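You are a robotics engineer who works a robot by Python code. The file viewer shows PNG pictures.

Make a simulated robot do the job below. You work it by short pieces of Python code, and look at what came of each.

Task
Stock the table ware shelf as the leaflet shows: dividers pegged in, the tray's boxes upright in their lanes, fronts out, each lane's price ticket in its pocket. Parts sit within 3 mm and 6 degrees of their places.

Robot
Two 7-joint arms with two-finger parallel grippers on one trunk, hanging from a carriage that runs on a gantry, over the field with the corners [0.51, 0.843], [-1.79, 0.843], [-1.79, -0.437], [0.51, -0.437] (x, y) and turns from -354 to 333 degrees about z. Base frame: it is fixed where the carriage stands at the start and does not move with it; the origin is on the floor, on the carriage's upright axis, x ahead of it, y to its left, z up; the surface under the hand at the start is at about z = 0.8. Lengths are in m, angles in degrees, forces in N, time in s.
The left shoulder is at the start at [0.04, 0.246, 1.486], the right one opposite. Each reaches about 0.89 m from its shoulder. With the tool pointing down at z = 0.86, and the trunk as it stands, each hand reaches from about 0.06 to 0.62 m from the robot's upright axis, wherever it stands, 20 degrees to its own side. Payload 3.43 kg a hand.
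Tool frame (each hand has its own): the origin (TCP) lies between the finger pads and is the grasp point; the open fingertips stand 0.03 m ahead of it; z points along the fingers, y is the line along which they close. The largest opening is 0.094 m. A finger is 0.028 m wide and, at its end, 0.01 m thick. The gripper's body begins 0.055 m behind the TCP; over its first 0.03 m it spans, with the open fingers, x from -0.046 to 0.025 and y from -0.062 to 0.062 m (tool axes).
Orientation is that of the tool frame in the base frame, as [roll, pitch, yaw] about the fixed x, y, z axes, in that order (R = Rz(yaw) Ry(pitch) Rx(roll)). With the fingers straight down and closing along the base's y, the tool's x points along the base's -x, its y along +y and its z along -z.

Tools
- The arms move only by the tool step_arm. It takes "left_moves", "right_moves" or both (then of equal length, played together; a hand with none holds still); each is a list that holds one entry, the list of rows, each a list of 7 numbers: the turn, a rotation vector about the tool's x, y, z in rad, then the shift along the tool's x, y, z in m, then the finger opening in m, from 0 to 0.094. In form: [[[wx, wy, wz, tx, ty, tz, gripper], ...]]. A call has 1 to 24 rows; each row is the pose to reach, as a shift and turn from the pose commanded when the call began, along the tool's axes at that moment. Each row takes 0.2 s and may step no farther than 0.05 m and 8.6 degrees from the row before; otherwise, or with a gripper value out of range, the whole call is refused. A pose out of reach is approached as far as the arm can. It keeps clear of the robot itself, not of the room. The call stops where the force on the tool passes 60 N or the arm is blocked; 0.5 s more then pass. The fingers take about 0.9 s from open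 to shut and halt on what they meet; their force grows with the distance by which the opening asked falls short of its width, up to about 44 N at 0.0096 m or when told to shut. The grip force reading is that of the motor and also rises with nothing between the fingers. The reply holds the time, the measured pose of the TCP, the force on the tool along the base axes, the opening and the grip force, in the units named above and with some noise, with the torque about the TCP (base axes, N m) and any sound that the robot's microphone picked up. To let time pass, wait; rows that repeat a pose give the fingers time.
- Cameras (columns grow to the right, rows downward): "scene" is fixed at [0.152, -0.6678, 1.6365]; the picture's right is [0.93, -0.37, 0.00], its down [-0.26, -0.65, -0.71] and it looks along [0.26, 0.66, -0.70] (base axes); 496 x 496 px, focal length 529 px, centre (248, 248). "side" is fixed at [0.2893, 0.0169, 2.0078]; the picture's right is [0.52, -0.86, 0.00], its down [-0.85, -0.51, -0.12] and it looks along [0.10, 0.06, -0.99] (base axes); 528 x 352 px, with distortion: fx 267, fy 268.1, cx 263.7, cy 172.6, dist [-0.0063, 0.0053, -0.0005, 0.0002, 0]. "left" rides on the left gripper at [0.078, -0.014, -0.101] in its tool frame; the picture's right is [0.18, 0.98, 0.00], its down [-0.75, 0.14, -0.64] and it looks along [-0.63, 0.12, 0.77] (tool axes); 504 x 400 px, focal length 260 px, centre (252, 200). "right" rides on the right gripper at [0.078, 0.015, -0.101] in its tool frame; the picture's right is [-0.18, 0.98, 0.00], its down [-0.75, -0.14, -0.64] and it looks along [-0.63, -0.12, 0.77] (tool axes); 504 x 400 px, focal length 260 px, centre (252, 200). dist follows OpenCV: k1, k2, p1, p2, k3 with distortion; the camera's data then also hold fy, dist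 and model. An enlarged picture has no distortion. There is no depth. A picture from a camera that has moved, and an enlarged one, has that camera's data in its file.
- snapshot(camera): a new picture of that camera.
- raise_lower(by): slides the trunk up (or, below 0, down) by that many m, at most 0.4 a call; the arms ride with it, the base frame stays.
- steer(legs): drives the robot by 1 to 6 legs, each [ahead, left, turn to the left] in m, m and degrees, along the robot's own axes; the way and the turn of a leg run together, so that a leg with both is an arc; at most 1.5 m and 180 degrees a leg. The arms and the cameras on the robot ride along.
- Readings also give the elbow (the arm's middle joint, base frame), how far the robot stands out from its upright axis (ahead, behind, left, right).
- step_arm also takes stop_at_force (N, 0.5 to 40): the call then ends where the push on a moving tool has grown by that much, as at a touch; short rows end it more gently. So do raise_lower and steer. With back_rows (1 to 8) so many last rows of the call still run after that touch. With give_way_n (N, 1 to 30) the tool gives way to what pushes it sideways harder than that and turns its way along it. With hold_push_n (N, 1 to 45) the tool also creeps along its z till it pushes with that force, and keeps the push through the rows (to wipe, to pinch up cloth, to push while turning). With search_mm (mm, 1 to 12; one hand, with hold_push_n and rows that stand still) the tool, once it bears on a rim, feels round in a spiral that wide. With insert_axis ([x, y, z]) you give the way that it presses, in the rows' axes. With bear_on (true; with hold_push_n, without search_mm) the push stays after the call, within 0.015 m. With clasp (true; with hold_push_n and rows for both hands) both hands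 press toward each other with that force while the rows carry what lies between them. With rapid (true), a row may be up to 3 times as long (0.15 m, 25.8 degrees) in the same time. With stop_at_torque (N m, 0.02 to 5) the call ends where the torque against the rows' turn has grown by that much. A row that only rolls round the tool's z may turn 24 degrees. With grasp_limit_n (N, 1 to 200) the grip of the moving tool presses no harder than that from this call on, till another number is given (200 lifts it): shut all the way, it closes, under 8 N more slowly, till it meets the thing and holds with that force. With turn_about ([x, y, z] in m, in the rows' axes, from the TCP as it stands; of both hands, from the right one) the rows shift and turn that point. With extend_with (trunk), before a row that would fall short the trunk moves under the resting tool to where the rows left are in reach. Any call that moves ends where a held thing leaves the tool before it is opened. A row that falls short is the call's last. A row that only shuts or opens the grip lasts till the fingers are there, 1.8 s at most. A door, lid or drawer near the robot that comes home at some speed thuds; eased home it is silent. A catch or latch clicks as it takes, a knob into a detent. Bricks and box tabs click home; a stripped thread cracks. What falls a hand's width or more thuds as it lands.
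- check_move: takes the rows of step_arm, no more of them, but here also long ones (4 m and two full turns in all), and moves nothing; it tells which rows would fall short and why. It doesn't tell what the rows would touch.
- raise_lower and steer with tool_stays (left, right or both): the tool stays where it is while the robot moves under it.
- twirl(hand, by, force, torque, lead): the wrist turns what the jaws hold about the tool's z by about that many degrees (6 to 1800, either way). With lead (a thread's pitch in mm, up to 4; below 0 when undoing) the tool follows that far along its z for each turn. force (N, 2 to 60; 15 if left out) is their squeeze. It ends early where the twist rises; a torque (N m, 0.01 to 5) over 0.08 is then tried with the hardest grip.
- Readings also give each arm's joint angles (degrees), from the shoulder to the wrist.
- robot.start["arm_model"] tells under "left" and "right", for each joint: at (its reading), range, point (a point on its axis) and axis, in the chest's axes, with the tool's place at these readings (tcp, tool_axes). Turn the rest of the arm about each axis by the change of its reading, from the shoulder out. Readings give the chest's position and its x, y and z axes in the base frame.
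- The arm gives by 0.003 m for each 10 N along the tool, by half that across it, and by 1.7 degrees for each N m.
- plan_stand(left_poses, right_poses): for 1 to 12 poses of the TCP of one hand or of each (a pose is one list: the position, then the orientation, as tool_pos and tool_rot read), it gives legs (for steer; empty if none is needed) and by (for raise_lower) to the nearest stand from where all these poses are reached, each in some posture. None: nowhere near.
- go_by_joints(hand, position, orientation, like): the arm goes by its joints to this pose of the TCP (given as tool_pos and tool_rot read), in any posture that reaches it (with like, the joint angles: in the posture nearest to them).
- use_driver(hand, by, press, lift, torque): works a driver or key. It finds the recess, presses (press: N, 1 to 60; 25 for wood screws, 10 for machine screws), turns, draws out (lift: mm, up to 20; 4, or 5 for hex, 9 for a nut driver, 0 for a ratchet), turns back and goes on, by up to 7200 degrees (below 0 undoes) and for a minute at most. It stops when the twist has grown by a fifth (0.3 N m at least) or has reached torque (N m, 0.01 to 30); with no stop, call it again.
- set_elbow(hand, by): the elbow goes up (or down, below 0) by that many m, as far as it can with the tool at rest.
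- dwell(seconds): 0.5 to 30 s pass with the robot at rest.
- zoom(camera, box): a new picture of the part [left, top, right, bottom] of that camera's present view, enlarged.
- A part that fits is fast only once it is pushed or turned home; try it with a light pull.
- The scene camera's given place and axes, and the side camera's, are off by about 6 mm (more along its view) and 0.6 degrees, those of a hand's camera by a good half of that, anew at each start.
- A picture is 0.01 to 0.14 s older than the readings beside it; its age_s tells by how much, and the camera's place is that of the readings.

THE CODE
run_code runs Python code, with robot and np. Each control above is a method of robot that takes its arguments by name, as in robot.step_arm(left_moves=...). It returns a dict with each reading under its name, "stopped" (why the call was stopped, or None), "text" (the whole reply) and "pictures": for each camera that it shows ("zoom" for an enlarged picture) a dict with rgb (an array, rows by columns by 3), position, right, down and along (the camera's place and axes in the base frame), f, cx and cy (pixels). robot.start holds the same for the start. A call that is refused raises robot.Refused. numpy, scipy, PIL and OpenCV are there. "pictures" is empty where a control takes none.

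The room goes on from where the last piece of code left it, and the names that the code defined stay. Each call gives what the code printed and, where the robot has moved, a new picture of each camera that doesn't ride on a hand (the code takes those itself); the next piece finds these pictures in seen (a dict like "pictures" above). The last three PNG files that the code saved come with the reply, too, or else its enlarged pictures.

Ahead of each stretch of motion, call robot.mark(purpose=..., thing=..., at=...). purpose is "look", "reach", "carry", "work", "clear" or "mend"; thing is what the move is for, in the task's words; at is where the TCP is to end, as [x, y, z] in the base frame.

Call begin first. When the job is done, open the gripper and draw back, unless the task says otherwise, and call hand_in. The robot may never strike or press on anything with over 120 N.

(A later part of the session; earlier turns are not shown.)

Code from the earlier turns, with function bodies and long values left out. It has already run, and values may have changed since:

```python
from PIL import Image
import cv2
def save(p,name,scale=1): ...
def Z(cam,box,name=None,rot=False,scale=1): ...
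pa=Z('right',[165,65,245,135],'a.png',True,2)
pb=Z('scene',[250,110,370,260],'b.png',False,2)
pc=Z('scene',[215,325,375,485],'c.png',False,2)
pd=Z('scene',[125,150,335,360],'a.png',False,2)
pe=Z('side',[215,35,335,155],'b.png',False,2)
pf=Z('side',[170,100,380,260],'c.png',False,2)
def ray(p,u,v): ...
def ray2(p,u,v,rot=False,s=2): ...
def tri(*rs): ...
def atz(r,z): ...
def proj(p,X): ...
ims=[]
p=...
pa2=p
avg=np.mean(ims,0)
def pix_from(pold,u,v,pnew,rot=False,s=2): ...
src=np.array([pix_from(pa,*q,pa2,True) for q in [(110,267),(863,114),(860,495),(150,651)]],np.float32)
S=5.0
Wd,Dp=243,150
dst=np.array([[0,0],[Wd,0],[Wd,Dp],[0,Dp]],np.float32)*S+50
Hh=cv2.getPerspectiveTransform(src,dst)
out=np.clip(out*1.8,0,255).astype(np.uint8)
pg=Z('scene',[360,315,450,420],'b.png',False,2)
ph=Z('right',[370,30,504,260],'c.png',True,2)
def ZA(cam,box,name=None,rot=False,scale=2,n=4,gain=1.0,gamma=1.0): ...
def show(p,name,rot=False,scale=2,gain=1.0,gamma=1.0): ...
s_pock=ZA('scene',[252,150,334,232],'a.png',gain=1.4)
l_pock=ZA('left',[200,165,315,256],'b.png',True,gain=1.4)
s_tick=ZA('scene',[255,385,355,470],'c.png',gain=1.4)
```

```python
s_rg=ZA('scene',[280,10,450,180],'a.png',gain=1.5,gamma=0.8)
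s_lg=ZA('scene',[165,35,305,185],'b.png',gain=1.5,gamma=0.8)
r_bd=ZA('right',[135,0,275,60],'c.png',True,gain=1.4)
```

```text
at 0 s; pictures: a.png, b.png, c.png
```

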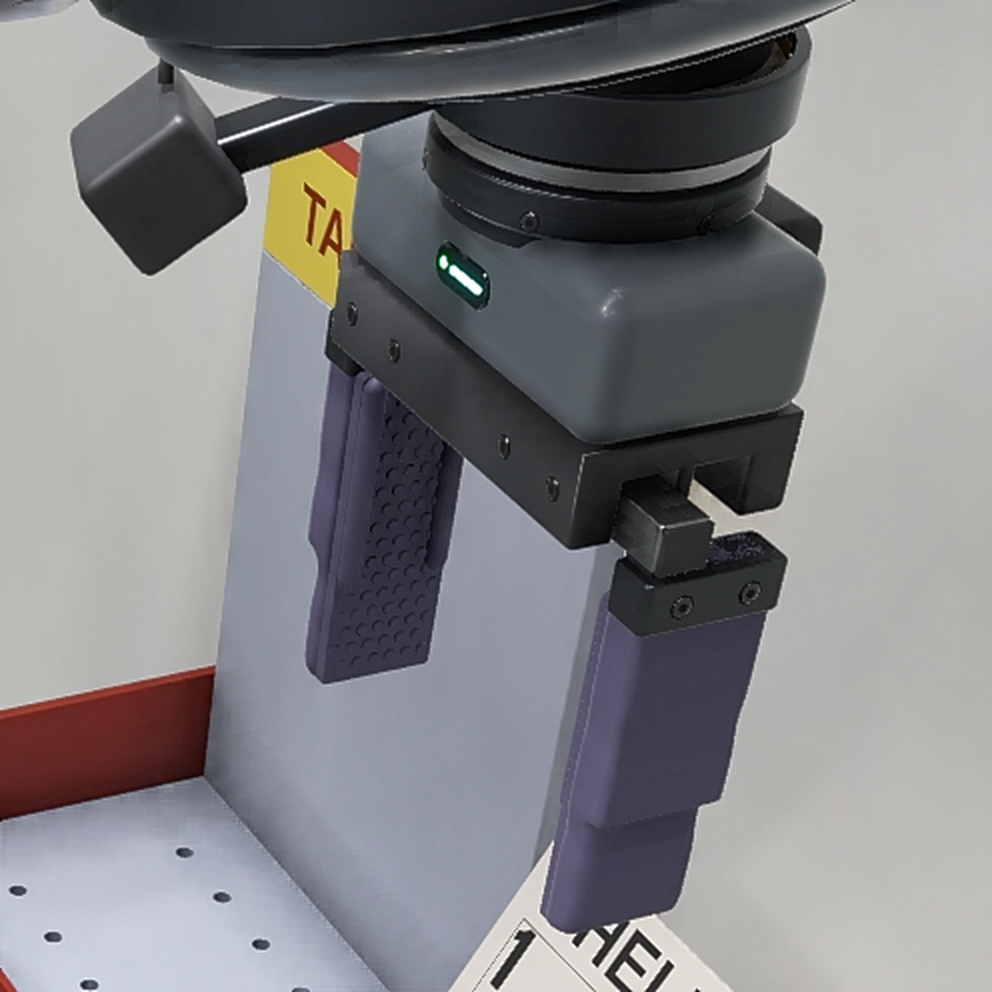

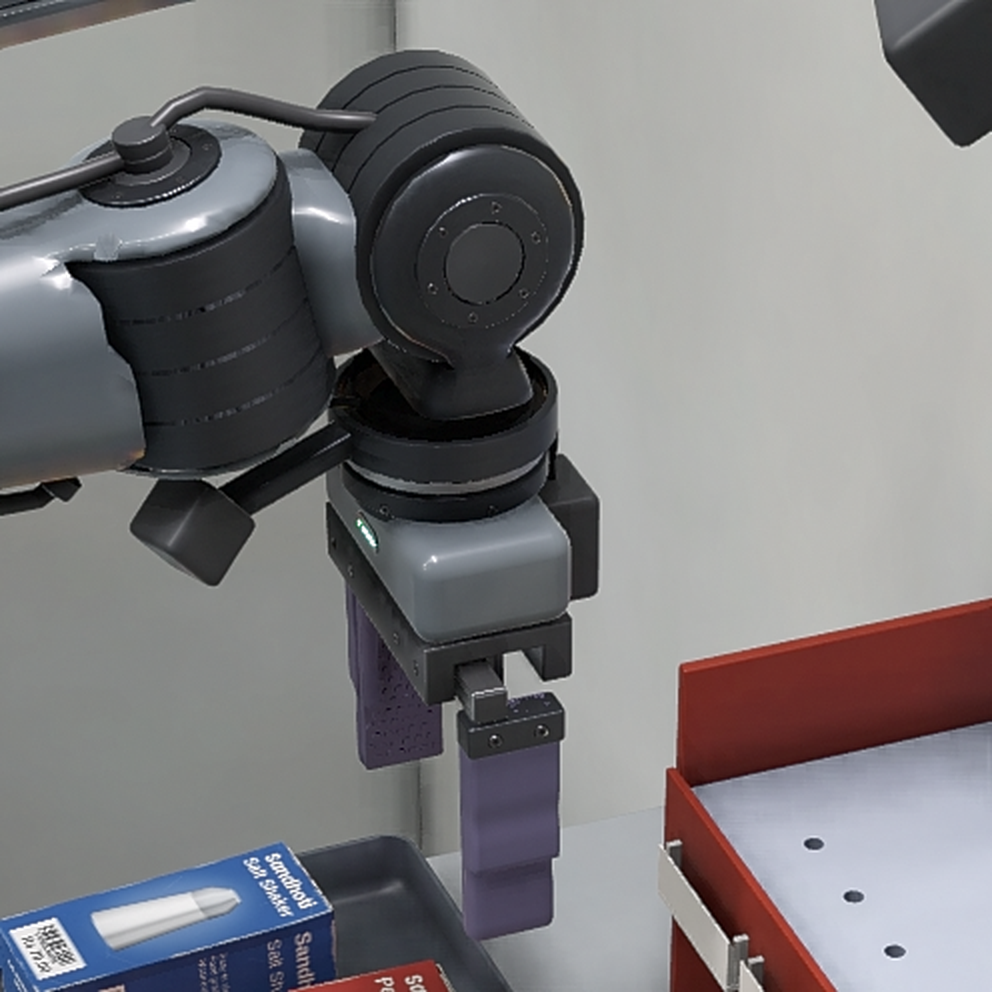

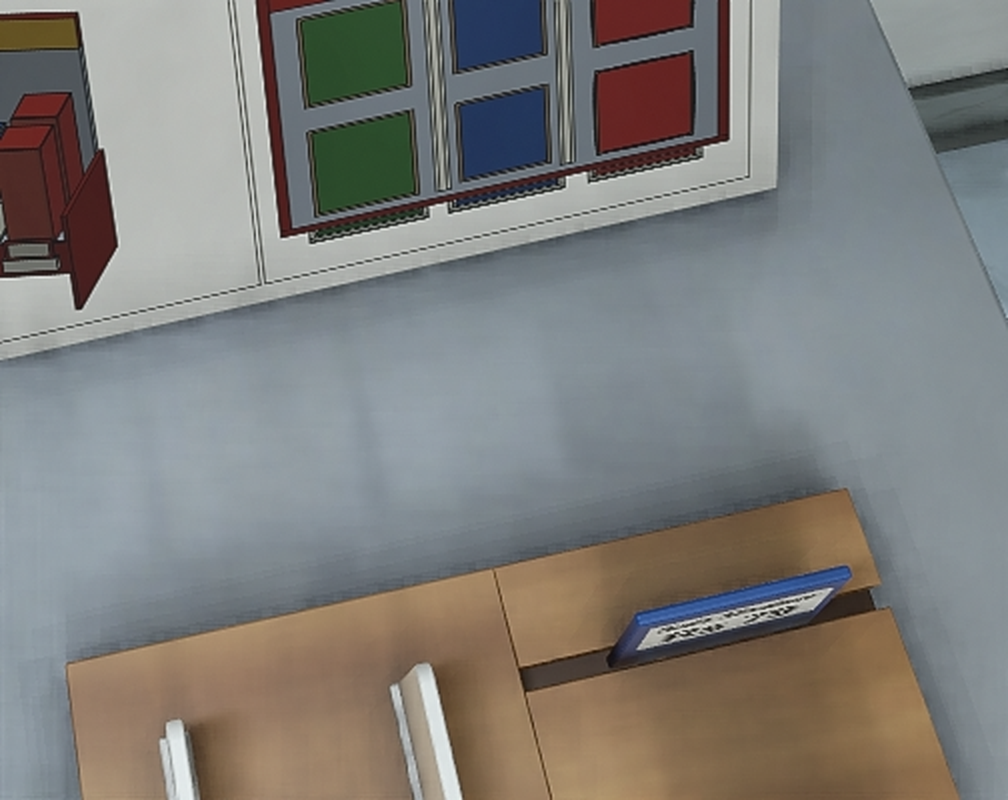

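```python
r_sh=ZA('right',[395,40,504,135],'a.png',True,gain=1.4)
d_sh=ZA('side',[245,75,305,140],'b.png',gain=1.5)
d_bd=ZA('side',[295,180,365,250],'c.png',gain=1.5)
print(r_sh['f'],d_sh['f'],d_bd['f'])
```

```text
1095.7 1460.9 1354.2
at 0 s; pictures: a.png, b.png, c.png
```

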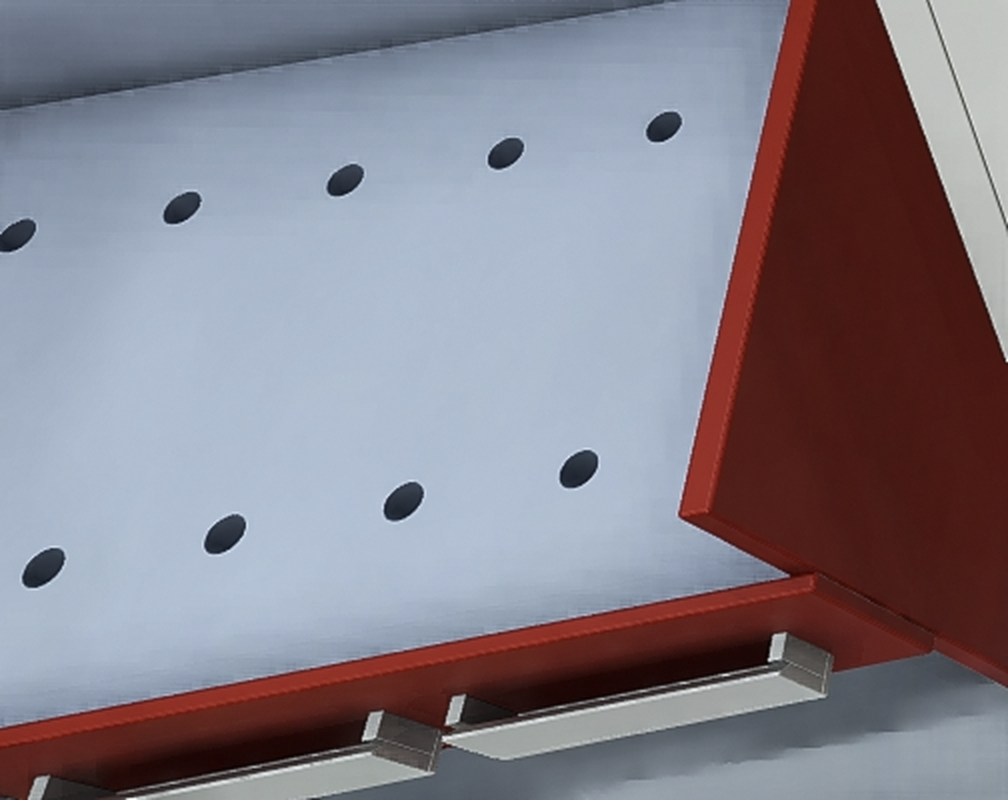

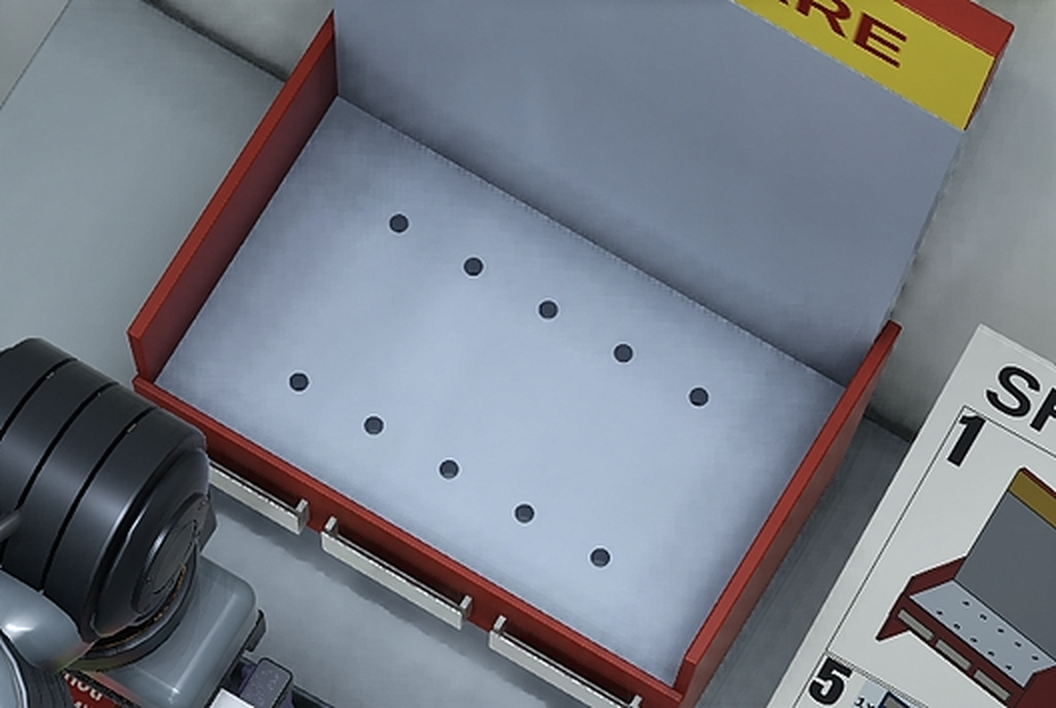

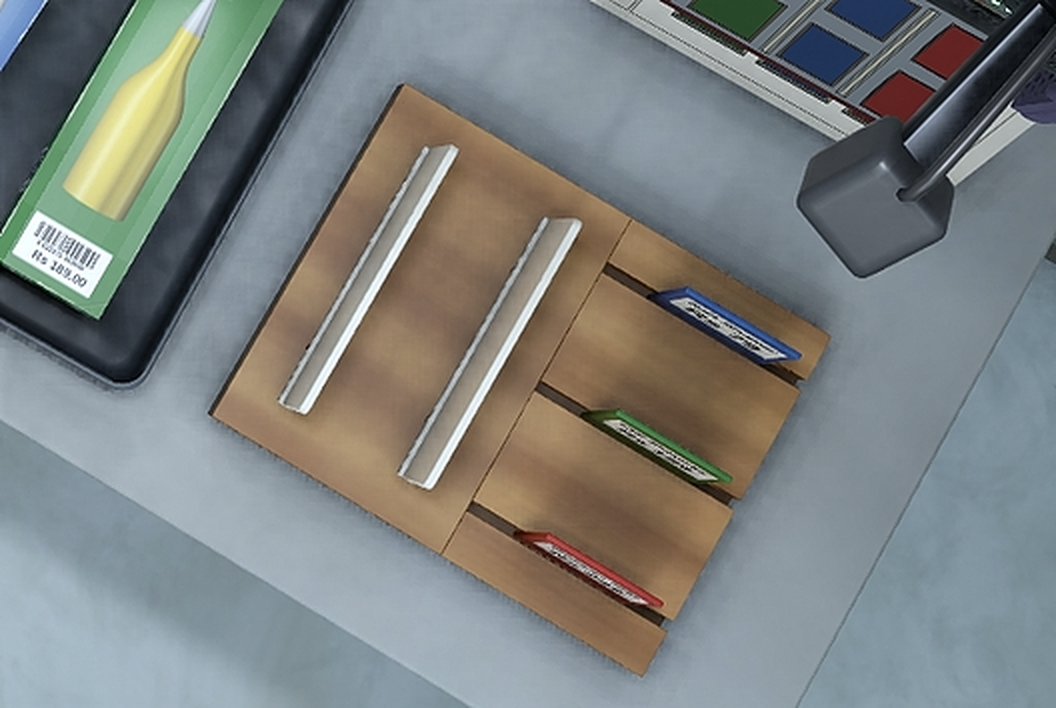

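```python
l_full=ZA('left',[30,0,490,365],'a.png',True,gain=1.5,gamma=0.85)
r_full=ZA('right',[30,0,490,365],'b.png',True,gain=1.5,gamma=0.85)
s_div=ZA('scene',[225,325,335,420],'c.png',gain=1.4)
```

```text
at 0 s; pictures: a.png, b.png, c.png
```

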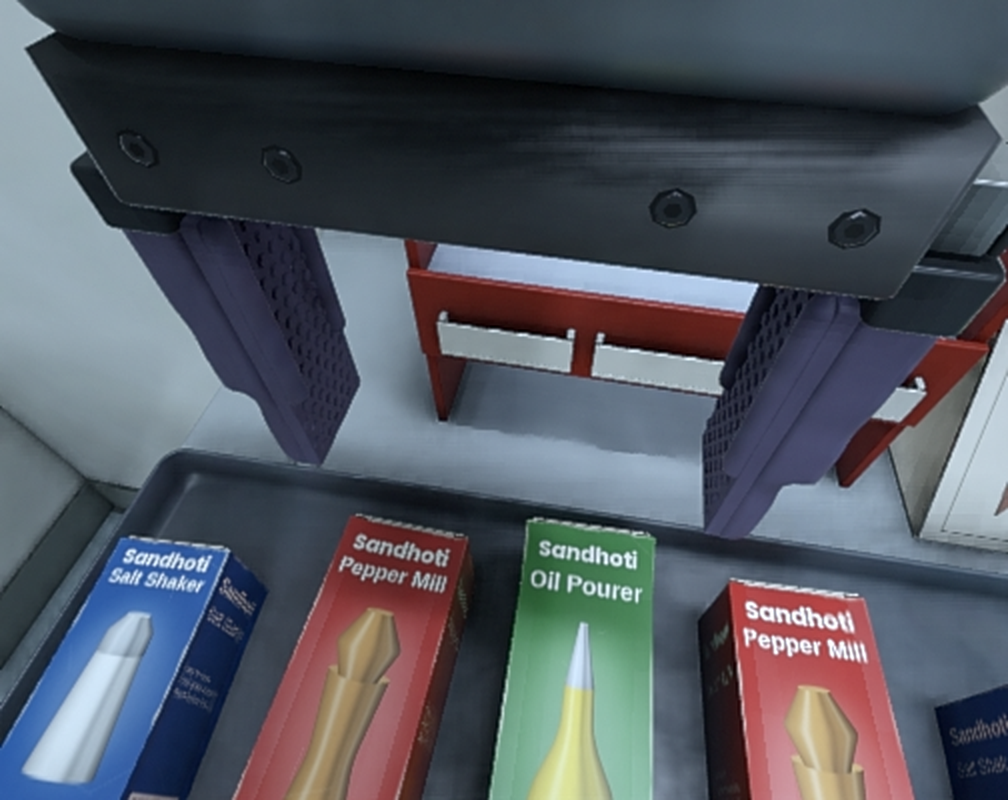

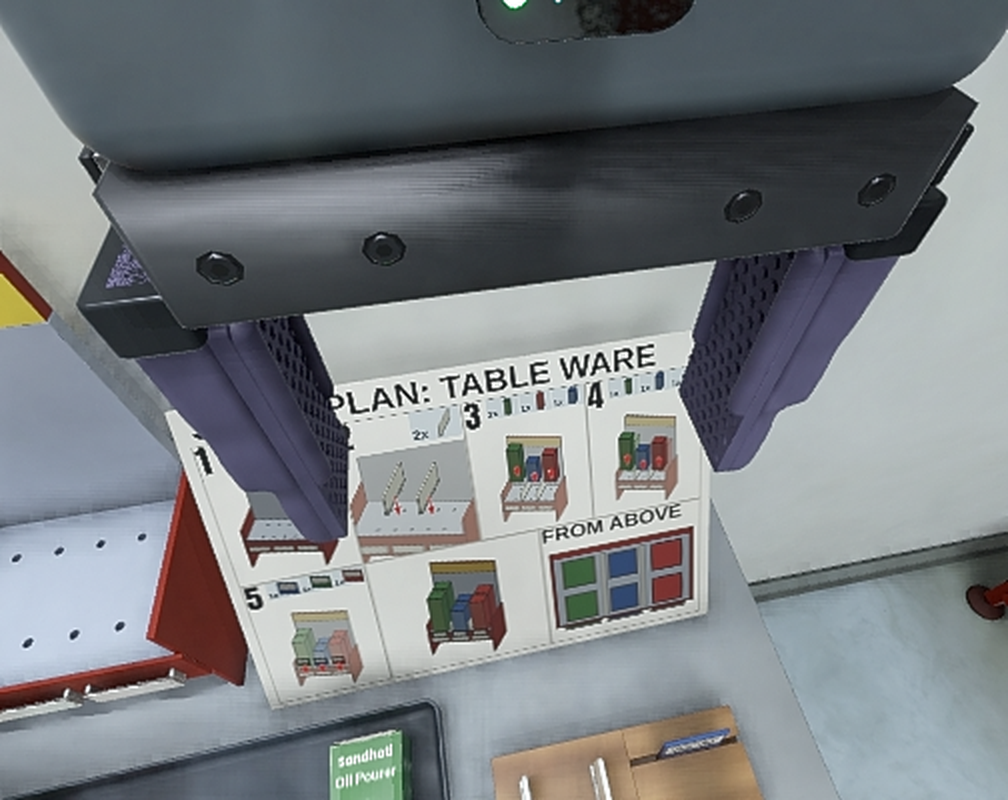

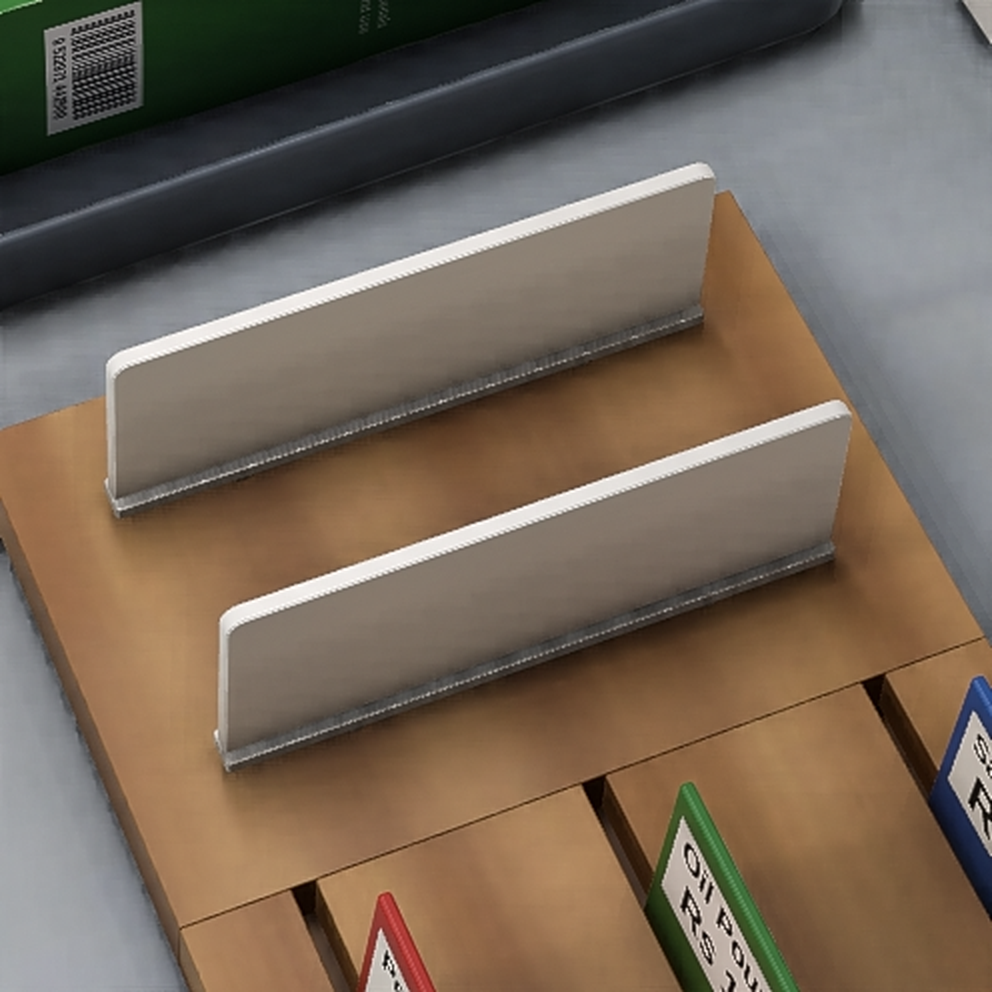

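```python
from scipy.spatial.transform import Rotation as Rot
from scipy.optimize import least_squares
def RPY(r): return Rot.from_euler('xyz',r,degrees=True).as_matrix()
for p,c in [(pa,'right'),(pa2,'right'),(ph,'right'),(pb,'scene'),(pc,'scene'),(pd,'scene'),(pg,'scene'),(pe,'side'),(pf,'side')]: p['cam']=c
st=robot.start
TOOL0={h:(np.array(st[h+'_tool_pos']),RPY(st[h+'_tool_rot'])) for h in ['left','right']}
def camR(p): 
    M=np.stack([p['right'],p['down'],p['along']],1); U,S_,Vt=np.linalg.svd(M); return U@Vt
for h,p in [('left',l_full),('right',r_full)]:
    t,R=TOOL0[h]; print(h,R.T@(p['position']-t)); print((R.T@camR(p)).T)
OBS=[]
def ob(p,d,rot=False,s=2,sig=1.5):
    H,W=p['rgb'].shape[:2]
    for n,(u,v) in d.items():
        u=(u+0.5)/s-0.5; v=(v+0.5)/s-0.5
        if rot: u=W-1-u; v=H-1-v
        OBS.append((p,n,np.array([u,v]),sig/s))
ob(l_full,{'L:s+b':(137,149),'L:s+a':(281,163),'L:s-a':(673,208),'L:s-b':(855,228),'L:r+1':(26,48),'L:r+2':(118,202),'L:r-1':(1003,139),'L:r-2':(893,297)},True,sig=2)
ob(r_full,{'R:s+b':(219,267),'R:s+a':(383,249),'R:s-a':(743,205),'R:s-b':(877,188),'R:r+1':(93,194),'R:r+2':(182,328),'R:r-1':(977,104),'R:r-2':(897,236)},True,sig=2)
ob(s_rg,{'R:s+b':(352,313),'R:s+a':(394,351),'R:s-a':(504,445),'R:s-b':(553,489),'R:r-1':(584,455),'R:r-2':(570,547),'R:q-1':(803,406),'R:q-2':(790,503)},sig=2)
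ob(s_lg,{'L:s+b':(334,543),'L:s+a':(351,571),'L:s-a':(398,638),'L:s-b':(417,667),'L:r-1':(426,651),'L:r-2':(425,703),'L:q-1':(571,613),'L:q-2':(570,669)},sig=2)
ob(s_pock,{'hF1':(376,152),'hF2':(448,248),'hF3':(524,349),'hF4':(602,452),'hB1':(721,73),'hB2':(799,166),'hB3':(880,264),'hB4':(964,364),
  'p1Lt':(93,156),'p1Rt':(220,338),'p1Rb':(217,422),'p2Lt':(242,367),'p2Rt':(378,568),'p2Rb':(374,651),'p3Lt':(409,605),'p3Rt':(557,820),'p3Rb':(553,908),
  'w1L':(120,150),'w1R':(242,324),'w2L':(270,363),'w2R':(402,552),'w3L':(437,602),'w3R':(581,806)})
ob(r_sh,{'hB1':(16,235),'hB2':(182,207),'hB3':(345,180),'hB4':(505,153),'hB5':(664,127),'hF2':(43,567),'hF3':(225,533),'hF4':(403,501),'hF5':(579,468),
  'w3R':(778,647),'w3L':(457,710),'w2R':(375,725),'w2L':(41,790),'p3Rb':(827,694),'p2Rb':(433,773)},True)
ob(d_sh,{'hB1':(399,223),'hB2':(473,266),'hB3':(548,309),'hB4':(623,353),'hB5':(699,396),'hF1':(299,382),'hF2':(374,425),'hF3':(449,469),'hF4':(524,513),'hF5':(600,557),'floorBL':(338,95),'w1R':(302,506),'w2L':(330,523),'w2R':(466,601),'w3L':(499,622)})
ob(pb,{'floorBL':(528,219)})
ob(l_pock,{'p1Lt':(217,335),'p1Rt':(756,411),'p1Rb':(742,533),'p2Lt':(850,426),'w1L':(238,307),'w1R':(751,380),'w2L':(867,396)},True)
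ob(l_full,{'p3Rt':(925,391),'B1FL':(121,537),'B1FR':(226,548),'R1FL':(356,517),'R1FR':(467,536),'G1FL':(528,519),'G1FR':(654,535),'R2FL':(731,580),'R2FR':(863,596)},True,sig=2.5)
ob(pd,{'B1FL':(368,59),'B1FR':(403,106),'B1NL':(163,114),'R1FL':(476,144),'R1FR':(511,200),'R1NL':(169,210),'G1FL':(554,224),'G1FR':(600,286),'R2FL':(597,337),'R2FR':(648,405),
   'G2NL':(379,716),'G2NR':(421,812),'G2FL':(796,591),'G2FR':(853,681),'B2NL':(391,560),'B2NR':(421,642),'B2FL':(645,497),'B2FR':(685,571),'R2NL':(272,434),'R2NR':(313,509),'G1NL':(192,324),'G1NR':(228,394)},sig=2.5)
ob(pf,{'G2NL':(537,465),'G2NR':(585,493),'G2FL':(634,298),'G2FR':(681,324),'B2NL':(479,391),'B2NR':(521,416),'B2FL':(544,289),'B2FR':(586,313),'R2NL':(387,366),'R2NR':(434,391),'R2FL':(465,220),'R2FR':(511,243),'G1NL':(303,330),'G1NR':(349,355)},sig=2)
ob(pe,{'B1FL':(125,536),'B1NL':(52,675)},sig=2.5)
ob(r_full,{'G2FL':(331,744),'G2FR':(400,731)},True,sig=2.5)
ob(pc,{'bdNL':(47,256),'bdFL':(563,86),'bdFR':(917,703),'bdNR':(330,938),'bdNM':(187,593),'bdFM':(738,392),'sl3a':(656,423),'sl3b':(670,418),'sl2a':(462,491),'sl2b':(477,486),'sl1a':(263,565),'sl1b':(279,559)},sig=2)
ob(d_bd,{'bdNL':(215,415),'bdFL':(405,84),'bdFR':(830,337),'bdNR':(644,676),'bdNM':(443,552),'bdFM':(631,218),'sl3a':(602,271),'sl3b':(607,263),'sl2a':(535,390),'sl2b':(540,381),'sl1a':(467,511),'sl1b':(472,501),
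   'tB_L':(688,290),'tB_R':(799,357),'tG_L':(621,411),'tG_R':(731,479),'tR_L':(551,535),'tR_R':(663,603),'d1F':(453,148),'d1N':(303,411),'d2F':(577,222),'d2N':(427,487)},sig=2)
ob(r_bd,{'bdFL':(67,663),'bdFR':(847,489),'bdFM':(494,569),'sl3a':(525,692),'sl3b':(519,667),'tB_L':(638,613),'tB_R':(848,570),'d1F':(175,722),'d2F':(422,665)},True,sig=2)
ob(s_tick,{'tR_L':(126,390),'tR_R':(262,690),'tG_L':(458,268),'tG_R':(605,560),'tB_L':(780,152),'tB_R':(935,432)},sig=2.5)
ob(s_div,{'d1F':(706,166),'d1N':(114,361),'d2F':(842,404),'d2N':(227,617)},sig=3)
CAMS=['scene','side','left','right']
def corr(p,c):
    R=camR(p); return np.array(p['position'])+R@c[:3], R@Rot.from_rotvec(c[3:]).as_matrix()
def toolpt(n,g):
    k,sg,w=n[2],(1 if n[3]=='+' else -1),n[4]
    if k=='s': return np.array([g[0],sg*(g[1] if w=='a' else g[2]),g[3]])
    return np.array([g[4] if k=='r' else -g[4],sg*g[5],g[6] if w=='1' else g[7]])
def BA(extra=None,verbose=True):
    global CAL,PT,GP
    names=sorted({n for _,n,_,_ in OBS if n[1]!=':'})
    X0=[]
    for n in names:
        rs=[ray(p,*uv) for p,m,uv,_ in OBS if m==n]
        X0.append(PT[n] if n in PT else tri(*rs)[0])
    idx={n:i for i,n in enumerate(names)}
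    pics=[];pid=[]
    for p,*_ in OBS:
        for i,q in enumerate(pics):
            if q is p: pid.append(i);break
        else: pics.append(p);pid.append(len(pics)-1)
    pid=np.array(pid); R0=np.array([camR(p) for p in pics]); P0=np.array([p['position'] for p in pics]); ci=np.array([CAMS.index(p['cam']) for p in pics])
    K=np.array([[p['f'],p['cx'],p['cy']] for p in pics]); UV=np.array([o[2] for o in OBS]); SG=np.array([o[3] for o in OBS])
    keys=sorted({tuple(np.round(p['position'],4)) for p in pics if p['cam'] in('left','right')}); ki=np.array([keys.index(tuple(np.round(p['position'],4))) if p['cam'] in('left','right') else len(keys) for p in pics])
    oi=np.array([idx.get(o[1],0) for o in OBS]); tl=[(i,o[1],o[0]) for i,o in enumerate(OBS) if o[1][1]==':']
    nk=len(keys)
    def f(x):
        c=x[:24].reshape(4,6); g=x[24:32]; e=np.vstack([x[32:32+6*nk].reshape(-1,6),np.zeros(6)]); X=x[32+6*nk:].reshape(-1,3)
        cc=c[ci]+e[ki]
        Rc=R0@Rot.from_rotvec(cc[:,3:]).as_matrix(); Pc=P0+np.einsum('nij,nj->ni',R0,cc[:,:3])
        W=X[oi].copy()
        for i,n,p in tl:
            h='left' if n[0]=='L' else 'right'; t,R=p.get('tools',TOOL0)[h]; W[i]=t+R@toolpt(n,g)
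        d=np.einsum('nji,nj->ni',Rc[pid],W-Pc[pid])
        r=(K[pid,1:]+OFF+K[pid,:1]*d[:,:2]/d[:,2:]-UV)/SG[:,None]
        pr=[c[:2,:3]/0.005,c[:2,3:]/0.008,c[2:,:3]/0.003,c[2:,3:]/0.005,e[:-1,:3]/0.0003,e[:-1,3:]/0.0007]
        ex=extra({n:X[i] for n,i in idx.items()},g) if extra else []
        return np.concatenate([r.ravel()]+[q.ravel() for q in pr]+[np.ravel(ex)])
    x0=np.concatenate([np.ravel([CAL[c] for c in CAMS]),GP,np.zeros(6*nk),np.ravel(X0)])
    s=least_squares(f,x0,loss='soft_l1',f_scale=2,x_scale=0.001)
    x=s.x; CAL={c:x[6*i:6*i+6] for i,c in enumerate(CAMS)}; GP=x[24:32]; PT.update({n:x[32+6*nk+3*i:35+6*nk+3*i] for n,i in idx.items()})
    cov=np.linalg.pinv(s.jac.T@s.jac); sd=np.sqrt(np.diag(cov))
    global SD; SD={n:sd[32+6*nk+3*i:35+6*nk+3*i] for n,i in idx.items()}
    r=s.fun[:2*len(OBS)].reshape(-1,2)
    if verbose:
        print('rms',np.sqrt((r**2).mean()))
        for i,c in enumerate(CAMS): print(c,CAL[c][:3]*1000,np.degrees(CAL[c][3:]),'sd',(sd[6*i:6*i+3]*1000).round(1),np.degrees(sd[6*i+3:6*i+6]).round(2))
        print('g',GP)
        for o,q in zip(OBS,r):
            if np.abs(q).max()>2.5: print('  out',o[0]['cam'],o[1],q)
CAL={c:np.zeros(6) for c in CAMS}; PT={}; GP=np.array([0.023,0.025,0.045,-0.063,0.022,0.05,-0.075,-0.055]); OFF=-0.5
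def ex(P,g):
    e=[]
    hs=[n for n in P if n[0]=='h']; zs=np.array([P[n][2] for n in hs]+[P['floorBL'][2]]); e+=list((zs-zs.mean())/0.0002)
    zs=np.array([P[n][2] for n in P if n[:2] in('bd','sl')]); e+=list((zs-zs.mean())/0.0003)
    zs=np.array([P[n][2] for n in P if n[0]=='w']); e+=list((zs-zs.mean())/0.0002)
    for b in ['G','R','B']:
        zs=np.array([P[n][2] for n in P if n[0]==b and n[1] in '12']); e+=list((zs-zs.mean())/0.0007)
    return e
for OFF in [0,-0.5]:
    BA(ex)
for n in PT: print(n,PT[n],(SD[n]*1000).round(1))
```

```text
left [ 0.0771 -0.0161 -0.1005]
[[ 0.1837  0.983   0.0012]
 [-0.7533  0.1416 -0.6423]
 [-0.6315  0.117   0.7665]]
right [ 0.0767  0.0157 -0.1015]
[[-0.1836  0.983  -0.0009]
 [-0.7537 -0.1414 -0.6418]
 [-0.631  -0.1171  0.7669]]
rms 0.5325829978564779
scene [-0.5478 -0.7387 -7.8955] [ 0.2129  0.1951 -0.189 ] sd [1.1 1.8 2. ] [0.05 0.06 0.12]
side [-0.1724  1.2228 -4.0664] [-0.0976 -0.0987  0.0863] sd [3.5 3.6 2.4] [0.18 0.17 0.1 ]
left [ 0.7828 -1.9903  4.2837] [ 0.1556 -0.0736 -0.1683] sd [0.4 1.4 1.6] [0.14 0.17 0.11]
right [-0.2819  0.269  -0.8835] [0.2849 0.235  0.1574] sd [0.4 1.4 1.6] [0.11 0.1  0.07]
g [ 0.0243  0.0216  0.0394 -0.0609  0.024   0.0469 -0.071  -0.0526]
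  out scene R:q-1 [1.2293 2.7754]
  out scene R:q-2 [-3.2307 -0.85  ]
  out scene L:q-1 [0.7675 3.4168]
rms 0.5295745840820114
scene [-0.7656 -0.6762 -8.1888] [ 0.2323  0.1931 -0.1958] sd [1.1 1.8 2. ] [0.05 0.06 0.12]
side [-0.9471  0.9213 -3.844 ] [-0.0855 -0.0842  0.0902] sd [3.5 3.6 2.4] [0.18 0.17 0.1 ]
left [ 0.6782 -2.068   4.1998] [ 0.1408 -0.0782 -0.1856] sd [0.4 1.4 1.6] [0.14 0.18 0.11]
right [-0.4026  0.195  -1.0006] [0.2884 0.2393 0.1538] sd [0.4 1.4 1.6] [0.11 0.1  0.07]
g [ 0.0243  0.0216  0.0395 -0.0609  0.024   0.0469 -0.0711 -0.0527]
  out scene R:q-1 [1.2278 2.8129]
  out scene R:q-2 [-3.2312 -0.8608]
  out scene L:q-1 [0.7636 3.4493]
B1FL [0.4567 0.4175 0.8522] [1.  1.8 2.6]
B1FR [0.461  0.3699 0.8521] [1.1 1.7 2.6]
B1NL [0.3393 0.4066 0.8523] [1.3 2.1 2.6]
B2FL [0.4685 0.0513 0.8522] [1.3 1.5 2.6]
B2FR [0.4679 0.0034 0.8521] [1.3 1.5 2.6]
B2NL [0.3499 0.0549 0.8523] [1.2 1.5 2.6]
B2NR [0.3476 0.0059 0.8521] [1.2 1.5 2.6]
G1FL [0.4975 0.2426 0.8565] [1.1 1.2 2.5]
G1FR [0.5006 0.1877 0.8567] [1.1 1.1 2.5]
G1NL [0.3098 0.2333 0.8566] [1.1 1.7 2.5]
G1NR [0.3125 0.1804 0.8564] [1.1 1.7 2.5]
G2FL [ 0.5055 -0.0288  0.8566] [1.2 1.2 2.5]
G2FR [ 0.5059 -0.0829  0.8565] [1.3 1.1 2.5]
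G2NL [ 0.3169 -0.0306  0.8566] [1.2 1.3 2.5]
G2NR [ 0.3171 -0.0835  0.8566] [1.2 1.3 2.5]
R1FL [0.4836 0.318  0.8569] [1.1 1.4 2.4]
R1FR [0.4843 0.2675 0.8569] [1.1 1.2 2.4]
R1NL [0.3214 0.3219 0.8569] [1.4 2.6 2.5]
R2FL [0.4865 0.155  0.8568] [1.  0.9 2.4]
R2FR [0.4903 0.1024 0.8568] [1.  0.9 2.4]
R2NL [0.3233 0.1449 0.857 ] [1.1 1.6 2.4]
R2NR [0.3265 0.0925 0.857 ] [1.2 1.5 2.4]
bdFL [ 0.4771 -0.1516  0.8121] [1.  0.6 2.5]
bdFM [ 0.4768 -0.2661  0.8121] [1.1 0.6 2.5]
bdFR [ 0.4769 -0.3659  0.8121] [1.3 0.8 2.5]
bdNL [ 0.3082 -0.152   0.8121] [1.1 0.8 2.5]
bdNM [ 0.3083 -0.2664  0.8121] [1.2 0.7 2.5]
bdNR [ 0.3079 -0.3664  0.8121] [1.3 0.8 2.5]
d1F [ 0.4564 -0.1759  0.8619] [1.  0.5 2.6]
d1N [ 0.3287 -0.1759  0.8622] [1.1 0.8 2.7]
d2F [ 0.4565 -0.2356  0.8616] [1.  0.6 2.6]
d2N [ 0.3284 -0.2358  0.862 ] [1.1 0.8 2.7]
floorBL [0.716  0.3081 0.9162] [0.9 1.  2.3]
hB1 [0.6835 0.2607 0.9163] [0.8 0.9 2.3]
hB2 [0.6835 0.2266 0.9162] [0.8 0.8 2.3]
hB3 [0.6835 0.1925 0.9162] [0.8 0.8 2.3]
hB4 [0.6835 0.1585 0.9162] [0.8 0.8 2.3]
hB5 [0.6834 0.1243 0.9162] [0.8 0.7 2.3]
hF1 [0.6084 0.2604 0.9163] [0.7 0.8 2.3]
hF2 [0.6084 0.2267 0.9163] [0.7 0.8 2.3]
hF3 [0.6085 0.1925 0.9162] [0.6 0.7 2.3]
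hF4 [0.6084 0.1585 0.9162] [0.6 0.7 2.3]
hF5 [0.6085 0.1244 0.9162] [0.7 0.6 2.3]
p1Lt [0.565  0.299  0.9015] [0.8 0.8 2.3]
p1Rb [0.5649 0.2353 0.8799] [0.7 0.6 2.3]
p1Rt [0.5654 0.2352 0.9011] [0.7 0.6 2.3]
p2Lt [0.5651 0.2244 0.9014] [0.6 0.6 2.2]
p2Rb [0.5651 0.1609 0.8799] [0.8 1.1 2.5]
p2Rt [ 1.3338  1.7019 -0.4744] [2.7 2.1 2.6]
p3Lt [-1.8366 -4.5882  5.1848] [6.8 4.6 5.6]
p3Rb [0.5653 0.0832 0.88  ] [0.8 0.9 2.5]
p3Rt [0.5649 0.0833 0.9009] [0.7 0.9 2.3]
sl1a [ 0.3301 -0.2664  0.8121] [1.2 0.7 2.5]
sl1b [ 0.3349 -0.2663  0.8121] [1.2 0.7 2.5]
sl2a [ 0.3903 -0.266   0.8121] [1.2 0.7 2.5]
sl2b [ 0.3949 -0.2661  0.8121] [1.2 0.7 2.5]
sl3a [ 0.4499 -0.2663  0.8121] [1.1 0.6 2.5]
sl3b [ 0.4548 -0.2664  0.8121] [1.1 0.6 2.5]
tB_L [ 0.4576 -0.2921  0.8497] [1.1 0.6 2.5]
tB_R [ 0.4568 -0.3463  0.8497] [1.2 0.7 2.5]
tG_L [ 0.397  -0.2923  0.8508] [1.2 0.8 2.7]
tG_R [ 0.3971 -0.3463  0.8493] [1.2 0.8 2.7]
tR_L [ 0.3371 -0.2923  0.8506] [1.2 0.8 2.7]
tR_R [ 0.3373 -0.3463  0.85  ] [1.2 0.8 2.8]
w1L [0.5702 0.2979 0.9015] [0.7 0.8 2.3]
w1R [0.5701 0.2364 0.9015] [0.6 0.6 2.2]
w2L [0.5702 0.223  0.9014] [0.6 0.6 2.2]
w2R [0.5702 0.1613 0.9015] [0.6 0.6 2.2]
w3L [0.57   0.1458 0.9015] [0.6 0.6 2.2]
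w3R [0.57   0.0844 0.9015] [0.7 0.6 2.2]
at 0 s; pictures: none, as the robot has not moved
```

```python
for i in range(3):
    r=robot.snapshot(camera='left'); print(r.keys(), r['text']); print(r['pictures']['left']['position'],r['pictures']['left']['along'])
print(st['pictures'].keys())
AM=st['arm_model']
def FK(h,q):
    m=AM[h]; R=np.eye(3); t=np.zeros(3); pts=[]; axs=[]
    for i in range(7):
        a=np.array(m['axis'][i]); a=a/np.linalg.norm(a); p=np.array(m['point'][i])
        pts.append(R@p+t); axs.append(R@a)
        Ri=Rot.from_rotvec(a*np.radians(q[i]-m['at'][i])).as_matrix()
        t=R@(p-Ri@p)+t; R=R@Ri
    T=np.array(m['tool_axes']).T
    return R@np.array(m['tcp'])+t, R@T, np.array(pts), np.array(axs)
def IK(h,pos,R,chest,q0,yaw=0,w=0.0005):
    rg=np.array(AM[h]['range']); C=Rot.from_euler('z',yaw,degrees=True).as_matrix()
    pl=C.T@(np.array(pos)-chest); Rl=C.T@R; mid=rg.mean(1); half=(rg[:,1]-rg[:,0])/2
    def f(q):
        p,Rq,_,_=FK(h,q)
        return np.concatenate([(p-pl)*10,Rot.from_matrix(Rq@Rl.T).as_rotvec()*2,w*(q-q0)/10,0.01*((q-mid)/half)**5])
    s=least_squares(f,np.clip(q0,rg[:,0]+.1,rg[:,1]-.1),bounds=(rg[:,0],rg[:,1]))
    p,Rq,pts,_=FK(h,s.x)
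    return s.x,np.linalg.norm(p-pl),np.degrees(np.linalg.norm(Rot.from_matrix(Rq@Rl.T).as_rotvec())),(C@pts.T).T+chest
RD=np.diag([-1.,1,-1])
def TR(t,yaw=0):  # t: forward tilt from straight down
    return Rot.from_euler('z',yaw,degrees=True).as_matrix()@Rot.from_euler('y',-t,degrees=True).as_matrix()@RD
print(TR(30))
pi_=ZA('scene',[290,0,496,300],'a.png',gain=1.3)
pj=ZA('side',[0,0,528,352],'b.png',gain=1.5)
print(tri(ray2(pe,414,60),ray2(s_rg,277,158)))
print('panel top at x=.716', [ (lambda r:r[0]+r[1]*(0.716-r[0][0])/r[1][0])(ray2(pe,*q)) for q in [(414,60),(783,266)]])
print('leaflet', tri(ray2(pe,773,412),ray2(ph,312,288,True)), tri(ray2(pe,615,697),ray2(ph,483,760,True)))
```

```text
dict_keys(['stopped', 'text', 'taken', 'pictures']) taken
[0.3887 0.2259 1.1005] [ 0.6316  0.117  -0.7665]
dict_keys(['stopped', 'text', 'taken', 'pictures']) taken
[0.3887 0.2259 1.1005] [ 0.6316  0.117  -0.7665]
dict_keys(['stopped', 'text', 'taken', 'pictures']) taken
[0.3887 0.2259 1.1005] [ 0.6316  0.117  -0.7665]
dict_keys(['scene', 'right', 'left', 'side'])
[[-0.866  0.     0.5  ]
 [ 0.     1.     0.   ]
 [-0.5    0.    -0.866]]
(array([0.728 , 0.3188, 1.1661]), [np.float64(5.5), np.float64(5.5)])
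panel top at x=.716 [array([0.716 , 0.3056, 1.1999]), array([0.716 , 0.0737, 1.2029])]
leaflet (array([0.7075, 0.0416, 1.0551]), [np.float64(0.0), np.float64(0.0)]) (array([0.5577, 0.0389, 0.7857]), [np.float64(1.3), np.float64(1.3)])
at 0 s; pictures: a.png, b.png
```

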